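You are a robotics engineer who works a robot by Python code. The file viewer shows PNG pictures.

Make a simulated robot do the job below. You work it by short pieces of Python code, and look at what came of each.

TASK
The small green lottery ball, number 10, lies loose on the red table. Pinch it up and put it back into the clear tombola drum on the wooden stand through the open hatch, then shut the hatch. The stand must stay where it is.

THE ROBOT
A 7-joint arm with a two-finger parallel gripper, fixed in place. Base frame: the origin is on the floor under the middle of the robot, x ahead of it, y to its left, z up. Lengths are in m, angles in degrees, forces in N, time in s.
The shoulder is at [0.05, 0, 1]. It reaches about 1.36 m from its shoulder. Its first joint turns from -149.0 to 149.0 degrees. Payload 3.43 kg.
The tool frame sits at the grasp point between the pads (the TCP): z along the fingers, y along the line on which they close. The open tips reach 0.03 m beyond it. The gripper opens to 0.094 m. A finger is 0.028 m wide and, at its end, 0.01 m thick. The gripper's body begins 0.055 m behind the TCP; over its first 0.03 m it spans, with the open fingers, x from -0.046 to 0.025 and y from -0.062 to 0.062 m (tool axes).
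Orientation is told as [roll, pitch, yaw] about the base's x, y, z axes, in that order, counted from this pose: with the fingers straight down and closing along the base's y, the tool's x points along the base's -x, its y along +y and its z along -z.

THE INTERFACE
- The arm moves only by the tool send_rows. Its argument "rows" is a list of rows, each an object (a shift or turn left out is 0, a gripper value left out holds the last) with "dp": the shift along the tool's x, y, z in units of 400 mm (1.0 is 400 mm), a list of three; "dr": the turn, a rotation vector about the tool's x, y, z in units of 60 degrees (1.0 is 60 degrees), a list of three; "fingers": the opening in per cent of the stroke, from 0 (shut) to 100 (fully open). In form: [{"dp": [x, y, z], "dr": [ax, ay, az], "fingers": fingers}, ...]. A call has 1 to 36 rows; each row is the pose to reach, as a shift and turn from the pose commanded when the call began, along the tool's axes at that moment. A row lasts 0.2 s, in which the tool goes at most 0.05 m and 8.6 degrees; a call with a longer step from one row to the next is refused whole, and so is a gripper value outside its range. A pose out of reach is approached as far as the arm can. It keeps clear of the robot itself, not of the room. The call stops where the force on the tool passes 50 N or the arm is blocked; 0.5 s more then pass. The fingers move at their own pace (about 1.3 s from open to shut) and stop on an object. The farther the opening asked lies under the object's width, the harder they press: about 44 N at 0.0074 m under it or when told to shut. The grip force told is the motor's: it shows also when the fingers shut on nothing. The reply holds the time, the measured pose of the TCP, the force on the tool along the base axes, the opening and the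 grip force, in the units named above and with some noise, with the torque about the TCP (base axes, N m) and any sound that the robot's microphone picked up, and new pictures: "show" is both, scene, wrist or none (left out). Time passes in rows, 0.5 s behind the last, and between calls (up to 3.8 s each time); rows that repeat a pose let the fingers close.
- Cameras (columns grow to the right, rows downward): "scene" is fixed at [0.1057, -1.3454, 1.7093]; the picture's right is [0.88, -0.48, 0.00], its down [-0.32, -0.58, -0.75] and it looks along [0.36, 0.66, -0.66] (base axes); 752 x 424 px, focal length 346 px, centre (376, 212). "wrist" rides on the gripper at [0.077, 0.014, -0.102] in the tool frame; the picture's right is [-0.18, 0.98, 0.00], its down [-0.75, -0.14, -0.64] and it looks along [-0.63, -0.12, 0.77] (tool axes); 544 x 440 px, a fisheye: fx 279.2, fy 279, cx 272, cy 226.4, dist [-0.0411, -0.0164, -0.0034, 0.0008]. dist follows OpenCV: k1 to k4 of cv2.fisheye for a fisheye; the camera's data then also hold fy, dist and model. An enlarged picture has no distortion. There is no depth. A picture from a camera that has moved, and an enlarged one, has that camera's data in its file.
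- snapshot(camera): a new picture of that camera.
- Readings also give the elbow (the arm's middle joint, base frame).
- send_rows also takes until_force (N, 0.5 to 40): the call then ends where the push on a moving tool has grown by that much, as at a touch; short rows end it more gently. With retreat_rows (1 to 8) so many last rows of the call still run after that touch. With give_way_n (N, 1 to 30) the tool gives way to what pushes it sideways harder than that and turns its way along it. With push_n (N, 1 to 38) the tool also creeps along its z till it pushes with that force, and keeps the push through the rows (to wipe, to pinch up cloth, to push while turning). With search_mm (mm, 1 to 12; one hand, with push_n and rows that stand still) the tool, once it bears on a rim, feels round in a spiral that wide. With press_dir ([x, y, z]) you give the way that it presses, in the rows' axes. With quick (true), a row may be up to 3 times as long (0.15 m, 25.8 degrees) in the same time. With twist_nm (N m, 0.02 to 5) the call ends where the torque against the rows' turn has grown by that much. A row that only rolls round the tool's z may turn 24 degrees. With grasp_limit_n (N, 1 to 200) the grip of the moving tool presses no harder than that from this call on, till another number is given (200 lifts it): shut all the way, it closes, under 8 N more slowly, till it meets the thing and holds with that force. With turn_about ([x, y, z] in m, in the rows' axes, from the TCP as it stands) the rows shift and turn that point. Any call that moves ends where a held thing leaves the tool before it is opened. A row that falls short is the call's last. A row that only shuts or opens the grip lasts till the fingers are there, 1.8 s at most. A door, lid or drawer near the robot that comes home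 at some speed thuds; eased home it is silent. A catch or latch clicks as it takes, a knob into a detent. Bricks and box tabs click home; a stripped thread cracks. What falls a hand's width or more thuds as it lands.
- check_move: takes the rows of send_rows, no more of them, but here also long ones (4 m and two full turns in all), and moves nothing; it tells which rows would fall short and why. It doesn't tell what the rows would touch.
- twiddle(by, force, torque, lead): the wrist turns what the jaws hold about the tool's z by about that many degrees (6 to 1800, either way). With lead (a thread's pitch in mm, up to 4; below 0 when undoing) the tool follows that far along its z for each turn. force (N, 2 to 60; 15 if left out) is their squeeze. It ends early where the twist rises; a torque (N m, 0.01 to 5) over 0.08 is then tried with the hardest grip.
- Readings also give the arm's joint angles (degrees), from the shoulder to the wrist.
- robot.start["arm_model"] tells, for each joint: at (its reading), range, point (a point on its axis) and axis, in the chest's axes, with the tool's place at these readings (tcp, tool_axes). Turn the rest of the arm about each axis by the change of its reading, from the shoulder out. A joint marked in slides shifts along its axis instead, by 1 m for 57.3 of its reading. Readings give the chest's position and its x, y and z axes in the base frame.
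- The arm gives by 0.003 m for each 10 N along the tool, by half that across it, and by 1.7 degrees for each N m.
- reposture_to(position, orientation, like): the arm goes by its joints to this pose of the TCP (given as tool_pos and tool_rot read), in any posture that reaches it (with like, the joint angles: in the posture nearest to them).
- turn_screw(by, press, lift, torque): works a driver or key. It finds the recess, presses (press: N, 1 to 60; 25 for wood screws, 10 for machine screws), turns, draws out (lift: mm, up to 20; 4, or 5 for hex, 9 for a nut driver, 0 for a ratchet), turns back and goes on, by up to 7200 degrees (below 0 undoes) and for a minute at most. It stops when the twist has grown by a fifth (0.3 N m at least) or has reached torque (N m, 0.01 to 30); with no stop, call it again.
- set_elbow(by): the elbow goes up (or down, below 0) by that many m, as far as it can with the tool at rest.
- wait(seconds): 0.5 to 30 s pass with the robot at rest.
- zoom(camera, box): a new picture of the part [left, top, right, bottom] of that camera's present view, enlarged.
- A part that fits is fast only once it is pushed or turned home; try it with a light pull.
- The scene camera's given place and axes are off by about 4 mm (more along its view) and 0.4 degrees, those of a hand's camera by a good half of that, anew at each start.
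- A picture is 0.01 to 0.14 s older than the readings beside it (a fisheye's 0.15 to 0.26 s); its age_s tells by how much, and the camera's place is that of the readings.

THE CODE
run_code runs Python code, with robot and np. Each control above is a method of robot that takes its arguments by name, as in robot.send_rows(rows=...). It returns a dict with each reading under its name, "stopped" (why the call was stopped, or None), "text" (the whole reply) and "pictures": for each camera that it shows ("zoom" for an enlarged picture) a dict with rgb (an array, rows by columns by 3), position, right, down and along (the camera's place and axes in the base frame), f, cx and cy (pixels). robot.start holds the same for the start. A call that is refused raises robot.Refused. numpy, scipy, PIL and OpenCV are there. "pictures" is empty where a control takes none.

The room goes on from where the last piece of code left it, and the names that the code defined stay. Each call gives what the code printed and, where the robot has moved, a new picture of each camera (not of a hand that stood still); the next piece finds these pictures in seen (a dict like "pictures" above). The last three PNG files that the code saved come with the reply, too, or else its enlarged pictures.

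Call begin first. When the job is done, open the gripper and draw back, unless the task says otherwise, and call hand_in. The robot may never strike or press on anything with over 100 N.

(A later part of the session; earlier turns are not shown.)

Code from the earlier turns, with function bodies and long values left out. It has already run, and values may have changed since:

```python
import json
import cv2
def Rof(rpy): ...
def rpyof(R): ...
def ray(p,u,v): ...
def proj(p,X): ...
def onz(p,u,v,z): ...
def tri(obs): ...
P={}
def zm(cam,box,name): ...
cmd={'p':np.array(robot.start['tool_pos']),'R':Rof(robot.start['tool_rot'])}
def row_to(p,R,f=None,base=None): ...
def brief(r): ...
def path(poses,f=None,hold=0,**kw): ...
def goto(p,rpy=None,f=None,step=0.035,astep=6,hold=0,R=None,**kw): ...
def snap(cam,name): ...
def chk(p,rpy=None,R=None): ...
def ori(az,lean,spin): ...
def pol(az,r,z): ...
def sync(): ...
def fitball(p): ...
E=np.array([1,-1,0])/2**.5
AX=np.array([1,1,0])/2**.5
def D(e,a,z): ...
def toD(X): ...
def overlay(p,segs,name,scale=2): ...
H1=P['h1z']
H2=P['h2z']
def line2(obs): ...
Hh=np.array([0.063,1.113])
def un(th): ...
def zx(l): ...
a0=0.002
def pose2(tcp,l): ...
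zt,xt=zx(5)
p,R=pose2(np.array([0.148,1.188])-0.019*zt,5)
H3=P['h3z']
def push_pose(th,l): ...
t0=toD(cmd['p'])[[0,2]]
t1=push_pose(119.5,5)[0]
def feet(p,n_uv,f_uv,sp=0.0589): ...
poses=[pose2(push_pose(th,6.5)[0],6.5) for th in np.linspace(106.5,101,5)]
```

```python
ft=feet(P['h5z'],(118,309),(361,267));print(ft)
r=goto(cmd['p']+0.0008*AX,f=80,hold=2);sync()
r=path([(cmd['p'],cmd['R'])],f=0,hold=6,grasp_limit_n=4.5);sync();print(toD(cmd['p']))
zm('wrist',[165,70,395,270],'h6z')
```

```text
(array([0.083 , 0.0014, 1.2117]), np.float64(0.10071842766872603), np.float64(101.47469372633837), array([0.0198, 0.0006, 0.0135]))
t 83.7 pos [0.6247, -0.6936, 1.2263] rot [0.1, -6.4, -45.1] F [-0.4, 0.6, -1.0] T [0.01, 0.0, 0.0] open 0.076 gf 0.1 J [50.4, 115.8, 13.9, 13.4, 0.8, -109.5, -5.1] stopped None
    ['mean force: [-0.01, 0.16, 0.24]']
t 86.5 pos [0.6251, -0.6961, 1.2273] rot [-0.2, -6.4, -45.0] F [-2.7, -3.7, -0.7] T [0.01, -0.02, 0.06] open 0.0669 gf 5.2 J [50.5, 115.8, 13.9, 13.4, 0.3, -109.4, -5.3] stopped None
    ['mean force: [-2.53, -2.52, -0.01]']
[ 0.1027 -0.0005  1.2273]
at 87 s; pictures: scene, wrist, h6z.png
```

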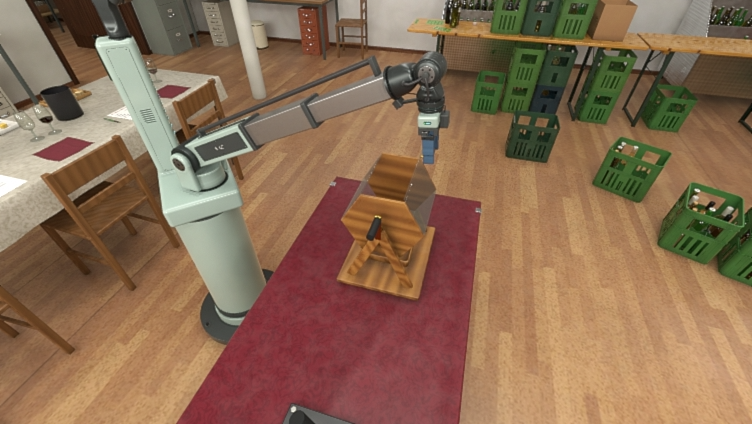

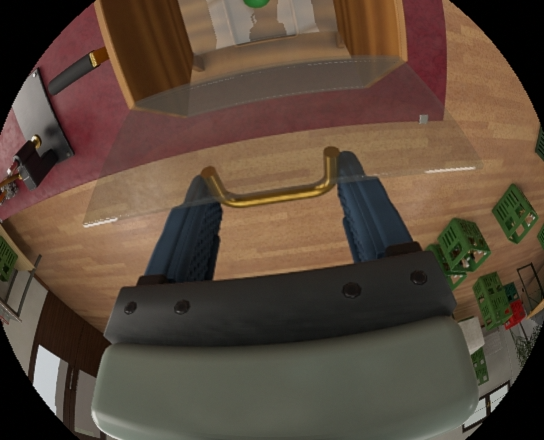

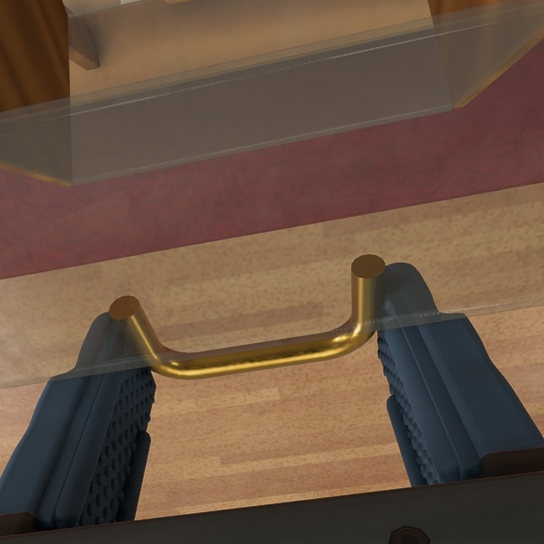

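```python
import re
def mf(r):
    m=re.search(r'mean force: (\[.*?\])',r['text']);F=np.array(json.loads(m.group(1)) if m else r['wrist_force'])
    return np.array([F@E,F@AX,F[2]])
r=goto(cmd['p']-0.002*AX,hold=4);sync();print(toD(cmd['p']),mf(r))
ft=feet(P['h6z'],(124,307),(368,266));print(ft)
th0=101.3;l0=6.4
t0=toD(cmd['p']);a0=t0[1]
zt,xt=zx(l0);u,n=un(th0)
piv_tool=np.array([0.006,0.0175])  # along xt, zt
G0=t0[[0,2]]+piv_tool[0]*xt+piv_tool[1]*zt
gu,gn=(G0-Hh)@u,(G0-Hh)@n;print('pivot in hatch frame',gu,gn)
def lean(th): return l0+(68-l0)*(th0-th)/th0
dr=0.0
def arc(th):
    u,n=un(th);l=lean(th);zt,xt=zx(l)
    G=Hh+(gu+dr)*u+gn*n
    return G-piv_tool[0]*xt-piv_tool[1]*zt,l
for th in (90,60,30,0):
    tcp,l=arc(th);zt,xt=zx(l);u,n=un(th)
    print(th,tcp,l,'tip corner over plate',(tcp+0.03*zt+0.014*xt-Hh)@n)
rows=[row_to(*pose2(*arc(th))) for th in np.linspace(th0-3,0,30)]
print(robot.check_move(rows=rows)['text'])
def go_arc(ta,tb,dth=2.0,**kw):
    n=int(np.ceil(abs(ta-tb)/dth))
    r=path([pose2(*arc(th)) for th in np.linspace(ta,tb,n+1)[1:]],hold=4,**kw)
    F=mf(r);u,nn=un(tb)
    print('th',tb,'meas',toD(r['tool_pos']),'cmd',toD(cmd['p']),'F radial %.1f tang %.1f axial %.1f'%(F[[0,2]]@u,F[[0,2]]@nn,F[1]))
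    return r
r=go_arc(th0,88,until_force=6)
if not r['stopped']: r=go_arc(88,75,until_force=6)
zm('wrist',[165,70,395,270],'h7z')
zm('scene',[360,110,450,200],'s_h7')
```

```text
t 87.6 pos [0.6239, -0.6951, 1.2271] rot [-0.2, -6.5, -45.0] F [-0.8, -1.8, 0.8] T [-0.04, 0.02, 0.03] open 0.0669 gf 5.4 J [50.5, 115.8, 13.9, 13.4, 0.3, -109.4, -5.3] stopped None
    ['mean force: [-1.09, -1.85, 1.13]']
[ 0.1011 -0.0006  1.2271] [ 0.5374 -2.0789  1.13  ]
(array([0.0823, 0.0013, 1.2116]), np.float64(0.10050127320646075), np.float64(101.0480855473295), array([0.0205, 0.0019, 0.0132]))
pivot in hatch frame 0.10086109433519687 0.014624527427028106
90 [0.0794 1.2323] 13.271470878578478 tip corner over plate 0.009707745232915932
60 [0.0212 1.2257] 31.51431391905232 tip corner over plate 0.006957654980239101
30 [-0.0265  1.192 ] 49.75715695952616 tip corner over plate 0.00452926627459997
0 [-0.0518  1.1397] 68.0 tip corner over plate 0.0025244741727949993
every row is in reach
t 90.0 pos [0.6066, -0.6785, 1.2328] rot [-0.1, -14.4, -45.0] F [-2.2, -3.3, 1.3] T [0.04, 0.0, 0.04] open 0.0669 gf 5.6 J [50.9, 117.2, 12.6, 12.1, 1.4, -102.9, -5.4] stopped None
    ['mean force: [-3.02, -3.18, 0.33]']
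th 88 meas [ 0.0771 -0.0011  1.2328] cmd [ 0.0755 -0.0006  1.2328] F radial 0.3 tang 0.1 axial -4.4
t 92.4 pos [0.5873, -0.6581, 1.2312] rot [0.0, -22.6, -44.9] F [-3.7, -3.5, -0.3] T [-0.07, 0.11, -0.02] open 0.0669 gf 5.1 J [51.3, 118.3, 11.1, 10.6, 2.4, -95.8, -5.6] stopped None
    ['mean force: [-3.36, -3.09, -0.07]']
th 75 meas [ 0.0491 -0.0003  1.2312] cmd [ 0.0499 -0.0006  1.2327] F radial -0.0 tang -0.2 axial -4.6
at 92 s; pictures: scene, wrist, h7z.png, s_h7.png
```

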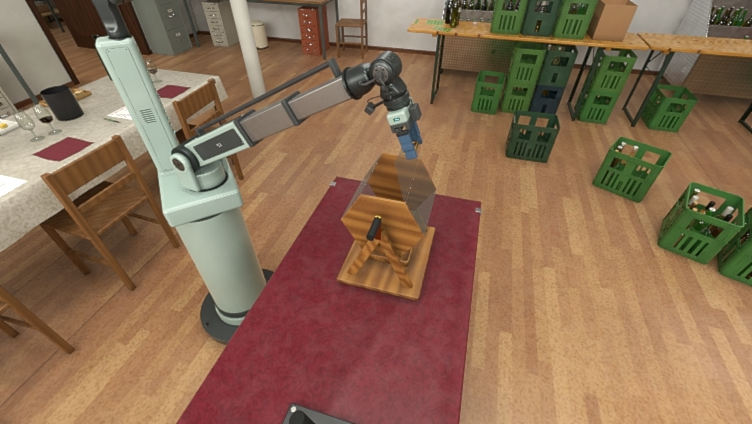

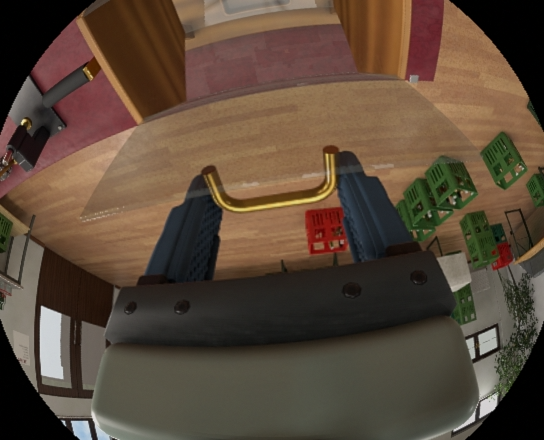

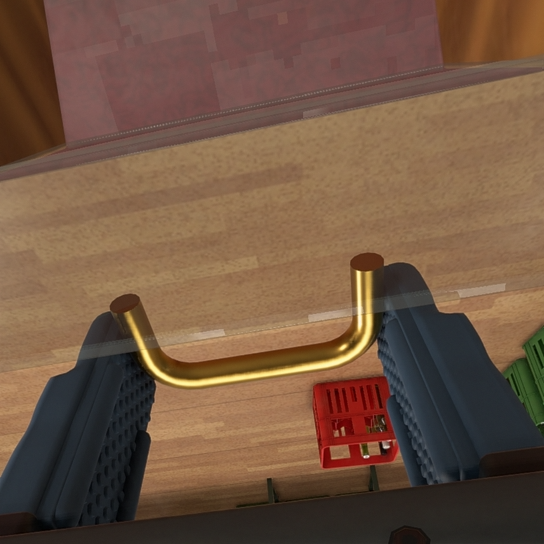

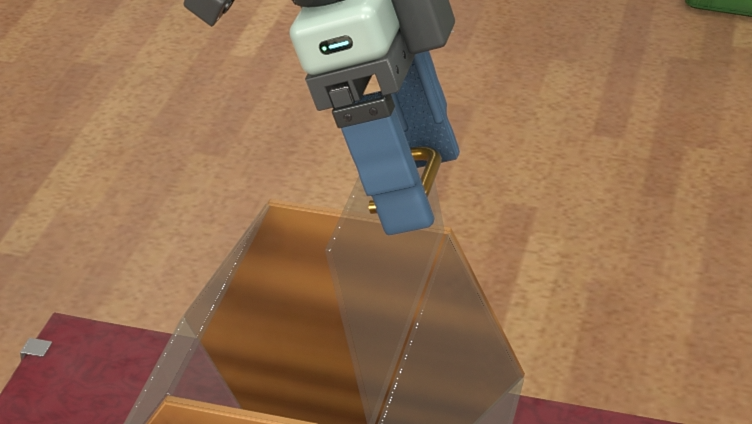

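```python
a0-=0.0015
l75=lean(75)
def lean(th): return l75+(74-l75)*(75-th)/75
for th in (60,30,0):
    tcp,l=arc(th);zt,xt=zx(l);u,n=un(th)
    print(th,tcp,l,'tip corner over plate',(tcp+0.03*zt+0.014*xt-Hh)@n,'cam',tcp-0.102*zt+0.077*xt)
r=go_arc(75,62,until_force=6)
if not r['stopped']:
    a0+=np.clip(mf(r)[1]*0.0003,-0.001,0.001)
    r=go_arc(62,48,until_force=6)
if not r['stopped']:
    a0+=np.clip(mf(r)[1]*0.0003,-0.001,0.001)
    r=go_arc(48,35,until_force=6)
zm('wrist',[165,70,395,270],'h8z')
zm('scene',[330,115,440,215],'s_h8')
```

```text
60 [0.0208 1.2256] 32.714313919052316 tip corner over plate 0.007225452785117223 cam [-0.0991  1.2698]
30 [-0.0275  1.1914] 53.357156959526165 tip corner over plate 0.005232236143849139 cam [-0.1553  1.1904]
0 [-0.053   1.1382] 74.0 tip corner over plate 0.0034889669118087774 cam [-0.1723  1.0923]
t 94.8 pos [0.5707, -0.6414, 1.2248] rot [0.1, -31.4, -45.1] F [0.1, 0.4, -0.3] T [-0.03, 0.04, -0.01] open 0.0669 gf 5.3 J [51.8, 118.7, 9.5, 9.0, 3.5, -87.5, -5.8] stopped None
    ['mean force: [0.39, 0.25, -0.62]']
th 62 meas [ 0.0255 -0.0003  1.2248] cmd [ 0.0246 -0.0021  1.227 ] F radial -0.6 tang -0.2 axial 0.5
t 97.2 pos [0.5523, -0.6233, 1.2135] rot [0.4, -41.0, -45.3] F [0.0, 0.0, -1.7] T [0.06, 0.0, 0.03] open 0.0669 gf 5.9 J [52.4, 118.5, 7.8, 7.3, 5.1, -77.7, -6.5] stopped None
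    ['mean force: [0.29, -0.34, -1.02]']
th 48 meas [-0.0003 -0.0005  1.2135] cmd [-0.0006 -0.002   1.2149] F radial -1.1 tang -0.4 axial -0.0
t 99.6 pos [0.5378, -0.6072, 1.197] rot [0.3, -49.8, -45.2] F [-0.4, -1.1, -1.3] T [0.01, 0.04, 0.03] open 0.0669 gf 4.9 J [52.8, 117.4, 6.2, 5.7, 6.6, -67.9, -7.4] stopped None
    ['mean force: [-0.8, -1.65, -0.65]']
th 35 meas [-0.0219  0.0007  1.197 ] cmd [-0.0208 -0.002   1.1987] F radial -0.9 tang -0.2 axial -1.7
at 100 s; pictures: scene, wrist, h8z.png, s_h8.png
```

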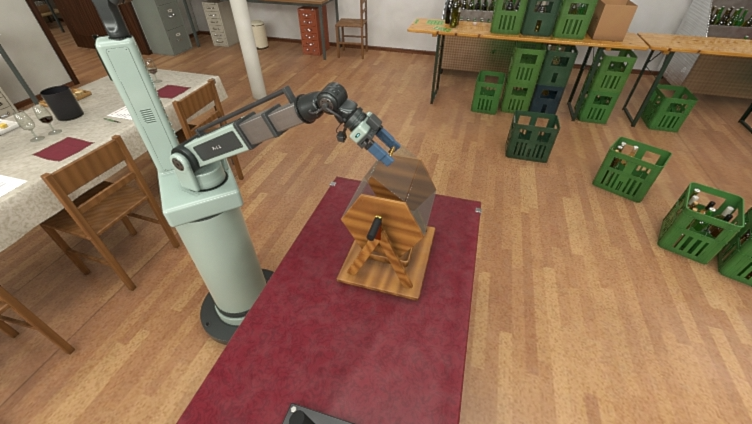

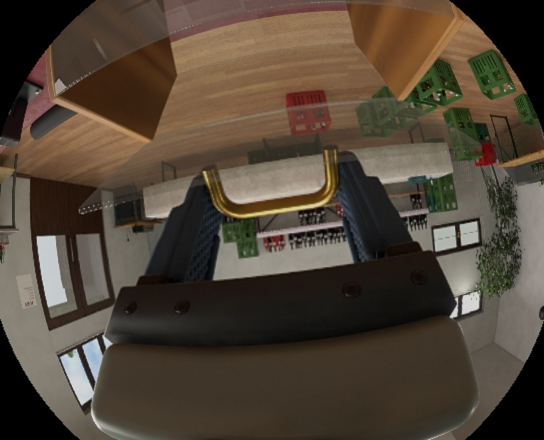

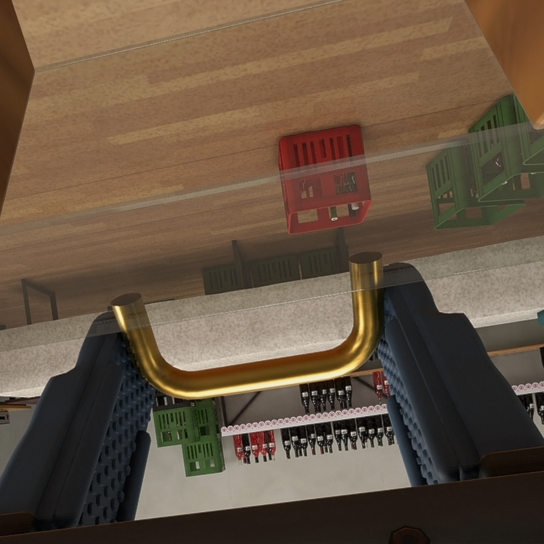

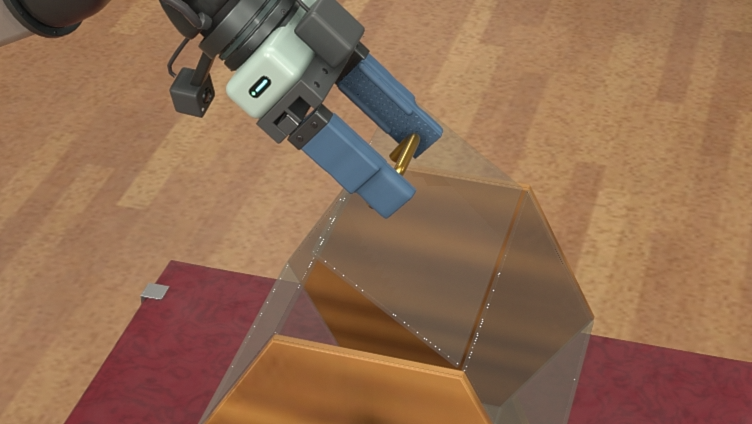

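```python
a0+=np.clip(mf(r)[1]*0.0003,-0.001,0.001)
r=go_arc(35,21,until_force=5)
if not r['stopped']:
    a0+=np.clip(mf(r)[1]*0.0003,-0.001,0.001)
    r=go_arc(21,7,until_force=5)
zm('wrist',[125,70,435,300],'h9z')
zm('scene',[325,120,440,220],'s_h9')
```

```text
t 102.0 pos [0.5265, -0.5967, 1.1747] rot [0.1, -59.7, -45.2] F [-0.2, -0.3, -0.4] T [-0.07, 0.03, -0.01] open 0.0669 gf 5.5 J [53.3, 115.1, 4.7, 4.2, 8.6, -56.1, -9.0] stopped None
    ['mean force: [-0.09, -0.79, -0.69]']
th 21 meas [-0.0373  0.0001  1.1747] cmd [-0.038  -0.0025  1.1768] F radial -0.7 tang -0.5 axial -0.6
t 104.4 pos [0.517, -0.5878, 1.15] rot [0.7, -69.3, -45.9] F [-0.2, 0.3, -0.9] T [0.01, 0.01, 0.01] open 0.0669 gf 5.7 J [53.6, 111.3, 3.4, 2.9, 11.7, -42.9, -11.4] stopped None
    ['mean force: [0.87, 0.16, -1.71]']
th 7 meas [-0.0503 -0.0003  1.15  ] cmd [-0.0496 -0.0027  1.1516] F radial -0.7 tang -1.6 axial 0.7
at 104 s; pictures: scene, wrist, h9z.png, s_h9.png
```

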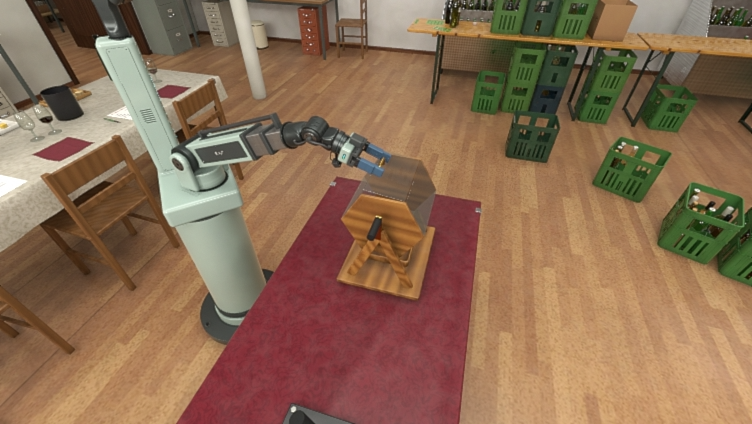

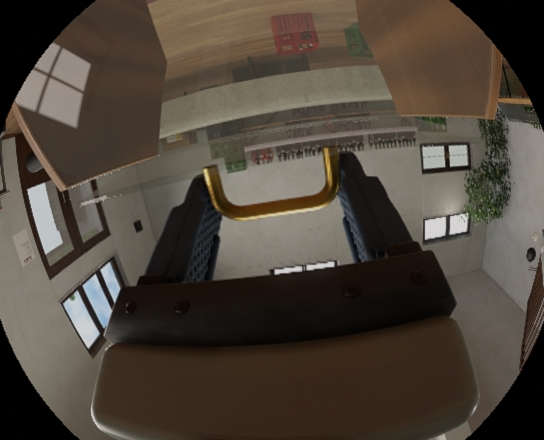

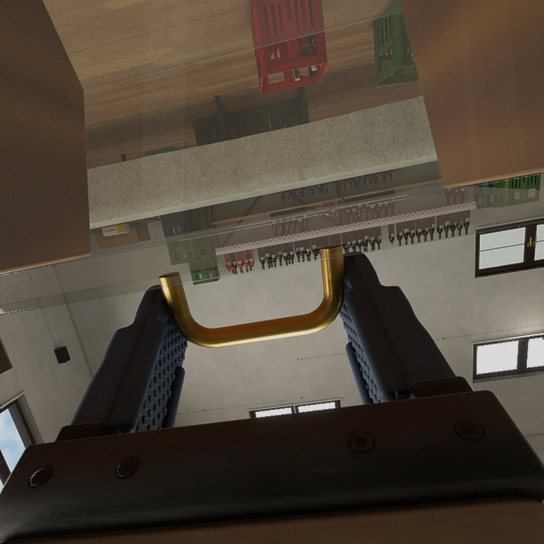

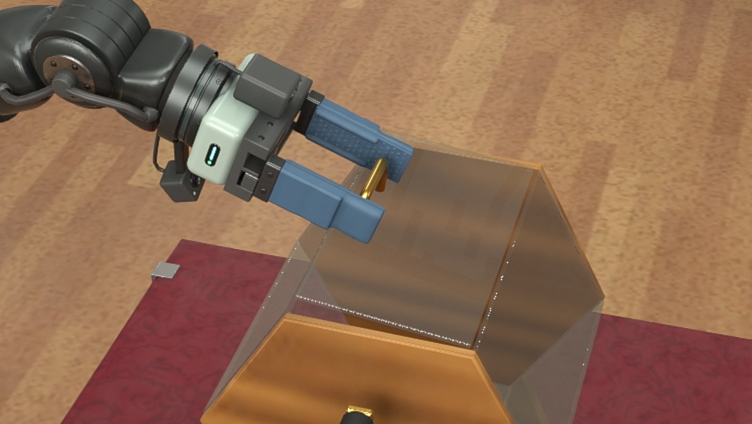

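```python
r=go_arc(7,2,dth=0.7,until_force=3)
zm('scene',[335,140,430,215],'s_h10')
if not r['stopped']:
    r=go_arc(2,-1.0,dth=0.3,until_force=3)
zm('scene',[335,140,430,215],'s_h11')
zm('wrist',[30,70,290,260],'h11z')
```

```text
t 105.8 pos [0.5171, -0.5892, 1.1444] rot [1.6, -70.5, -46.7] F [2.1, -0.8, -3.6] T [0.03, -0.04, -0.01] open 0.0669 gf 5.2 J [53.7, 110.5, 3.2, 2.7, 12.7, -40.7, -12.0] stopped stopped in row 5: the force on the tool changed by as much as was asked; the commanded pose now lies on the row's line, as far along as the tool got
    ["stopped in row 5: the force on the tool changed by as much as was asked; the commanded pose now lies on the row's line, as far along as the tool got"]
th 2 meas [-0.0493 -0.0012  1.1444] cmd [-0.0493 -0.0012  1.1444] F radial -2.2 tang -3.5 axial 0.9
at 106 s; pictures: scene, wrist, s_h10.png, s_h11.png, h11z.png
```

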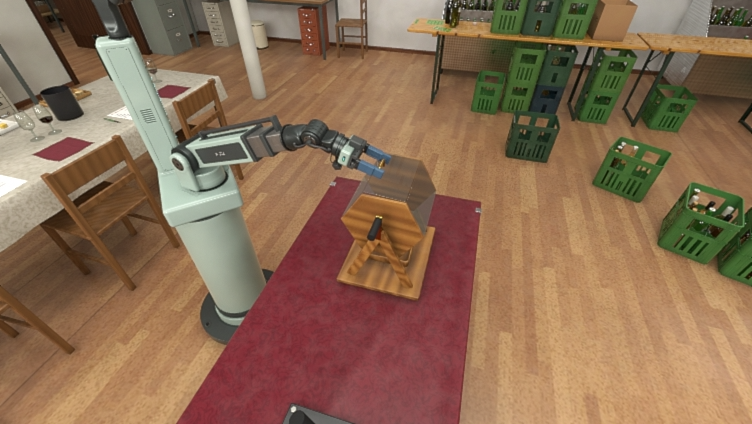

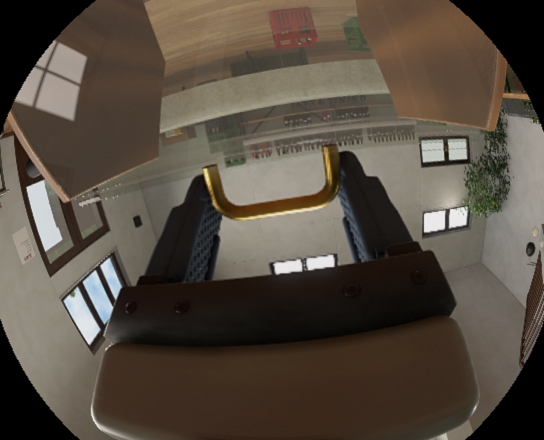

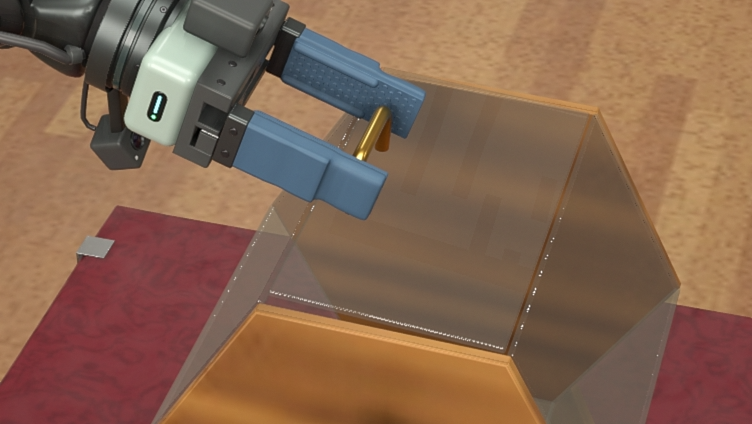

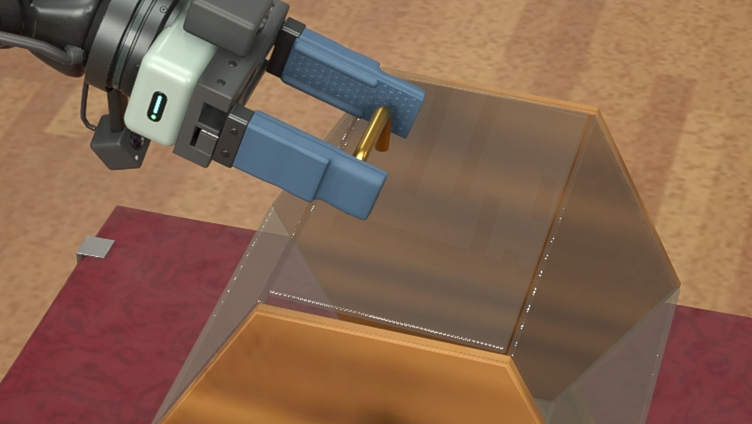

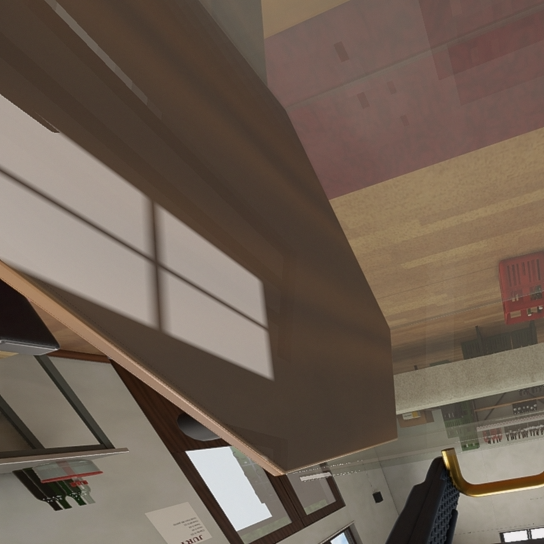

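```python
for i in range(7):
    r=goto(cmd['p']+np.array([0,0,-0.0015]),step=0.0005,hold=4)
    F=mf(r);print(i,toD(r['tool_pos']),F)
    if r['stopped'] or F[2]>0.5: break
zm('scene',[335,140,430,215],'s_h12')
zm('wrist',[40,130,160,250],'h12z')
```

```text
t 107.5 pos [0.5169, -0.5891, 1.1444] rot [1.7, -70.5, -46.8] F [2.7, -0.5, -4.3] T [0.04, -0.02, 0.01] open 0.0669 gf 5.0 J [53.7, 110.5, 3.2, 2.7, 12.7, -40.7, -12.0] stopped None
    ['mean force: [2.05, -0.48, -4.12]']
0 [-0.0495 -0.0013  1.1444] [ 1.789   1.1102 -4.12  ]
t 109.2 pos [0.5183, -0.5884, 1.1419] rot [1.6, -70.5, -46.7] F [0.0, -2.7, -4.4] T [0.01, 0.01, 0.01] open 0.0668 gf 4.5 J [53.7, 110.4, 3.2, 2.7, 12.6, -40.6, -12.0] stopped None
    ['mean force: [0.11, -2.57, -4.49]']
1 [-0.049   0.0002  1.1419] [ 1.895  -1.7395 -4.49  ]
t 110.9 pos [0.5183, -0.5881, 1.1413] rot [0.9, -71.1, -46.0] F [0.3, 0.2, -3.1] T [0.0, 0.03, -0.1] open 0.0668 gf 4.8 J [53.7, 110.1, 3.1, 2.6, 12.8, -39.7, -12.4] stopped None
    ['mean force: [0.8, 0.25, -3.13]', 'heard: click']
2 [-0.0492  0.0004  1.1413] [ 0.3889  0.7425 -3.13  ]
t 112.6 pos [0.5181, -0.5879, 1.1408] rot [0.9, -71.2, -46.0] F [1.8, 0.6, -2.2] T [0.0, -0.07, 0.06] open 0.0668 gf 4.9 J [53.7, 110.0, 3.1, 2.6, 12.9, -39.6, -12.5] stopped None
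    ['mean force: [2.23, -0.24, -2.04]']
3 [-0.0495  0.0004  1.1408] [ 1.7466  1.4071 -2.04  ]
t 114.3 pos [0.5173, -0.5881, 1.1411] rot [0.9, -71.4, -46.0] F [0.7, -0.5, 3.1] T [0.02, -0.08, 0.13] open 0.0668 gf 5.2 J [53.7, 109.9, 3.1, 2.6, 12.9, -39.5, -12.5] stopped None
    ['mean force: [0.08, 0.01, 2.55]']
4 [-0.0499 -0.0003  1.1411] [0.0495 0.0636 2.55  ]
at 114 s; pictures: scene, wrist, s_h12.png, h12z.png
```

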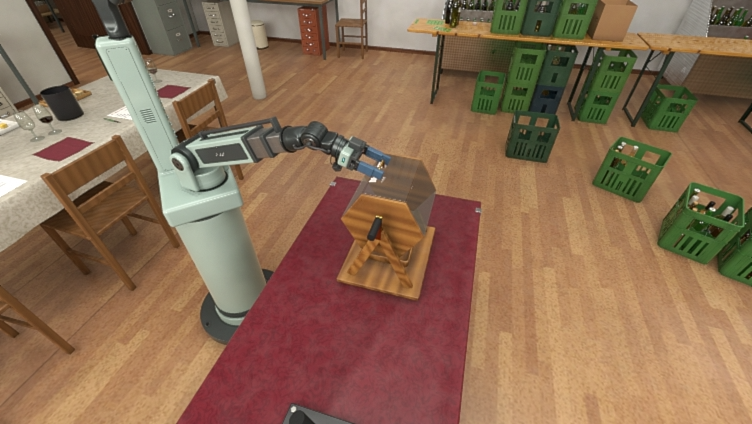

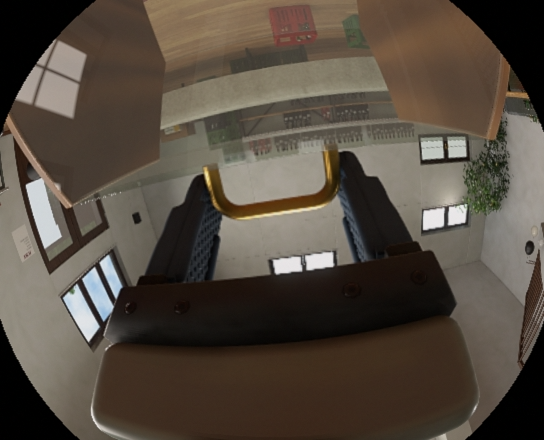

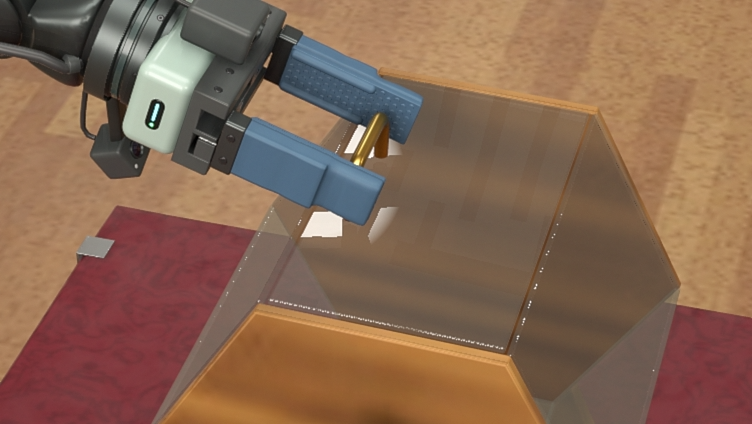

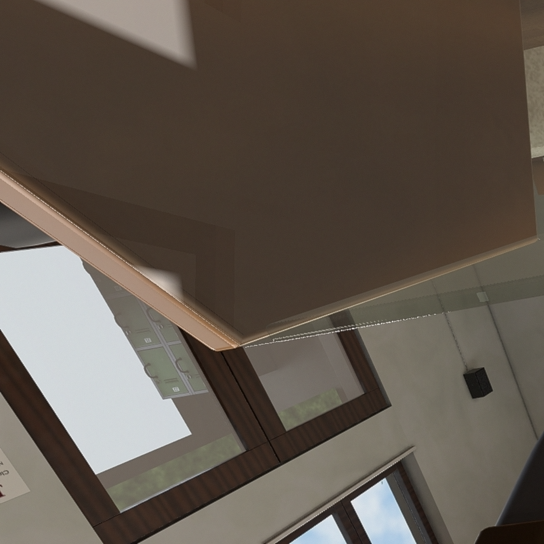

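```python
r=path([(cmd['p'],cmd['R'])],f=100,hold=4);sync()
r=goto(cmd['p']-0.02*E+np.array([0,0,0.03]),step=0.005,until_force=4);sync()
assert not r['stopped']
r=goto(D(-0.08,0,1.26),R=ori(-45,55,0),step=0.015,hold=1);sync()
r=goto(D(-0.06,0,1.30),R=ori(-45,20,0),step=0.02,hold=1);sync()
r=goto(D(0.0,0,1.36),R=ori(-47,27,-80),hold=1);sync()
r=goto(pol(-47,0.8,1.36),R=ori(-47,27,-160),hold=3);sync()
snap('wrist','f1')
zm('wrist',[195,55,425,275],'f1z')
zm('scene',[310,120,480,310],'f2z')
zm('scene',[345,125,465,215],'f3z')
```

```text
t 116.1 pos [0.5172, -0.5875, 1.14] rot [0.5, -70.9, -45.6] F [0.9, 0.8, -0.1] T [0.04, 0.0, 0.01] open 0.094 gf 0.0 J [53.7, 110.0, 3.1, 2.6, 12.6, -40.0, -12.4] stopped None
    ['mean force: [-0.04, 0.01, 0.82]']
t 118.1 pos [0.5028, -0.5737, 1.1687] rot [0.5, -70.9, -45.6] F [0.1, -0.3, -0.4] T [0.01, 0.01, 0.05] open 0.094 gf 0.0 J [54.0, 113.3, 2.9, 2.4, 12.3, -43.3, -11.8] stopped None
t 119.9 pos [0.4953, -0.5666, 1.2616] rot [-0.1, -55.2, -45.2] F [-1.1, -0.4, 0.3] T [0.04, 0.0, 0.05] open 0.094 gf 0.0 J [53.7, 124.0, 5.2, 4.7, 7.4, -69.2, -7.5] stopped None
t 121.6 pos [0.5119, -0.5808, 1.2979] rot [0.2, -19.6, -45.0] F [-0.1, -0.7, 1.1] T [0.0, 0.0, 0.01] open 0.094 gf 0.1 J [52.3, 125.8, 9.8, 9.3, 2.8, -106.4, -6.1] stopped None
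t 124.8 pos [0.5513, -0.6239, 1.3608] rot [26.8, -4.7, -128.1] F [-0.1, 0.0, 0.3] T [-0.01, 0.0, 0.03] open 0.094 gf 0.1 J [51.6, 127.2, 11.4, 11.0, 2.0, -100.1, 76.1] stopped None
t 128.3 pos [0.5955, -0.5833, 1.3607] rot [9.9, 25.2, 155.3] F [0.4, -0.1, 0.3] T [-0.01, 0.0, -0.01] open 0.094 gf 0.0 J [46.9, 127.2, 11.4, 11.0, 0.0, -100.3, 160.0] stopped None
    ['mean force: [0.31, 0.27, 0.33]']
at 128 s; pictures: scene, wrist, f1z.png, f2z.png, f3z.png
```

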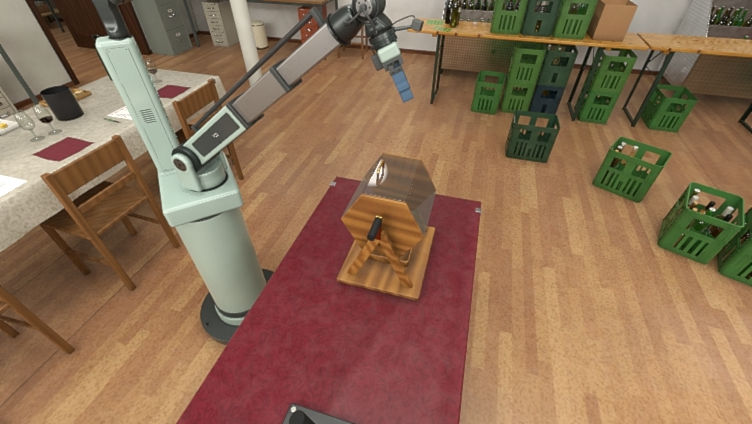

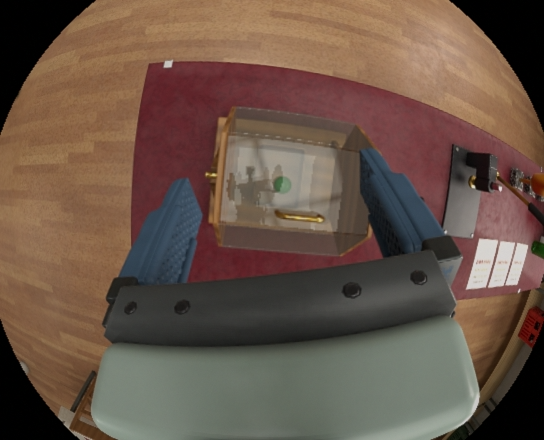

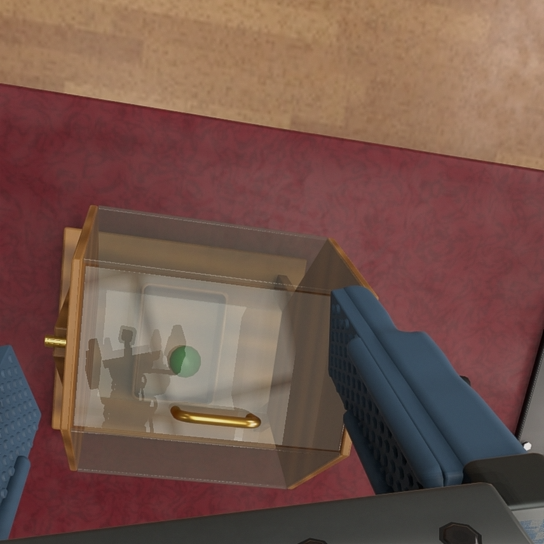

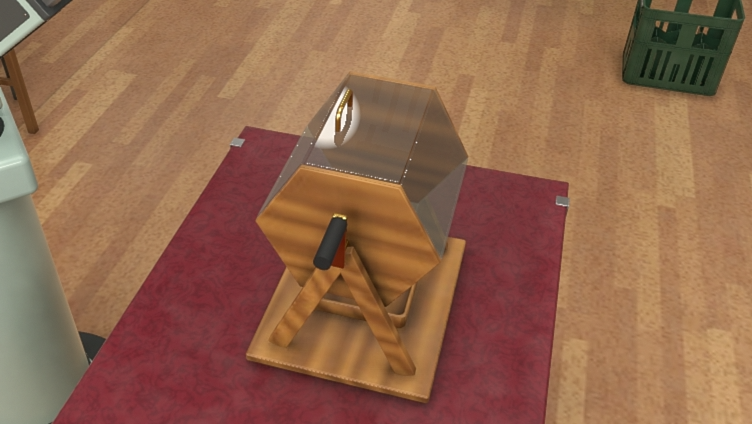

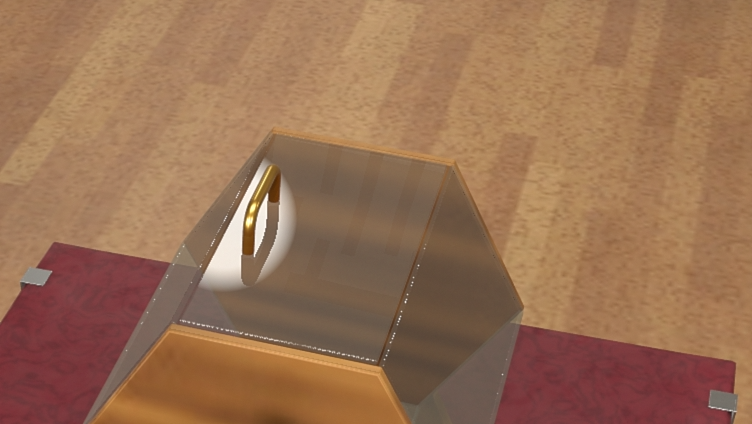

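```python
z=zm('wrist',[258,160,308,210],'f4z')
im=z['rgb'].astype(int)
m=((im[...,1]-im[...,0])>4).astype(np.uint8);m=cv2.morphologyEx(m,cv2.MORPH_OPEN,np.ones((7,7)))
c=max(cv2.findContours(m,cv2.RETR_EXTERNAL,cv2.CHAIN_APPROX_NONE)[0],key=cv2.contourArea)
(u,v),rad=cv2.minEnclosingCircle(c);rad=np.sqrt(cv2.contourArea(c)/np.pi)
o,d=ray(z,u,v);d2=ray(z,u+rad,v)[1];print('ball',toD(o+d*0.01825/np.sin(np.arccos(d@d2))))
r=robot.wait(seconds=2);brief(r)
```

```text
ball [-0.0156 -0.001   0.9029]
t 130.3 pos [0.5955, -0.5833, 1.3607] rot [9.9, 25.2, 155.4] F [0.3, -0.7, -0.5] T [0.01, -0.02, 0.0] open 0.094 gf 0.1 J [46.9, 127.2, 11.4, 11.0, 0.0, -100.3, 160.0] stopped None
    ['mean force: [-0.05, 0.15, 0.06]']
at 130 s; pictures: scene, wrist, f4z.png
```

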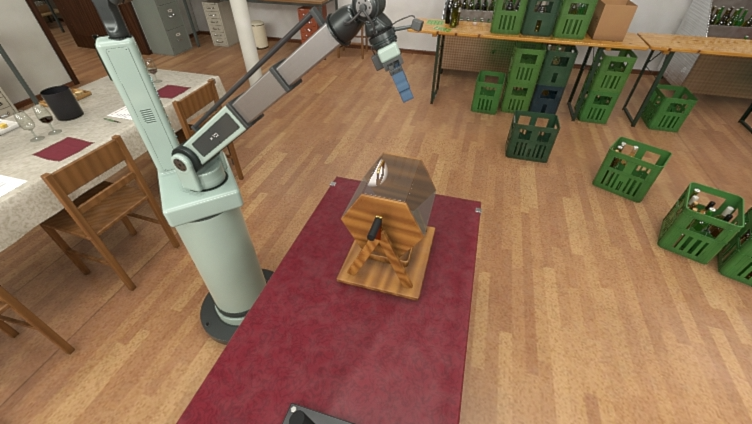

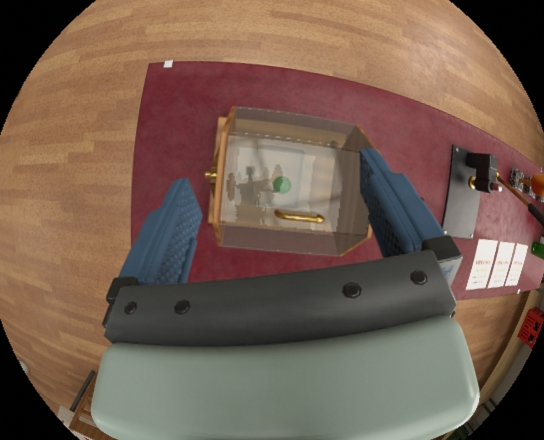

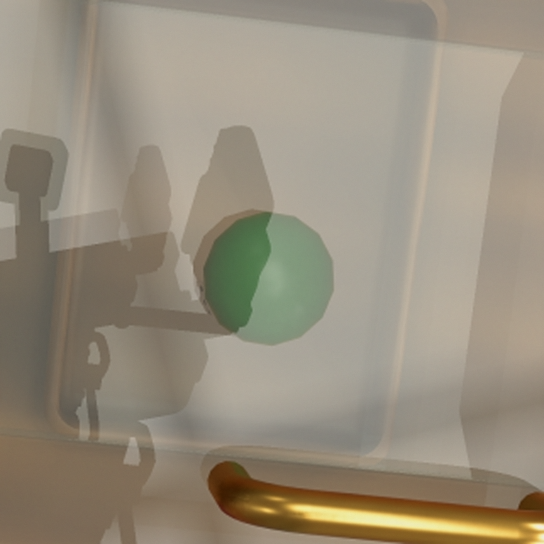

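Request:
hand_in()

```text
Handed in.
```

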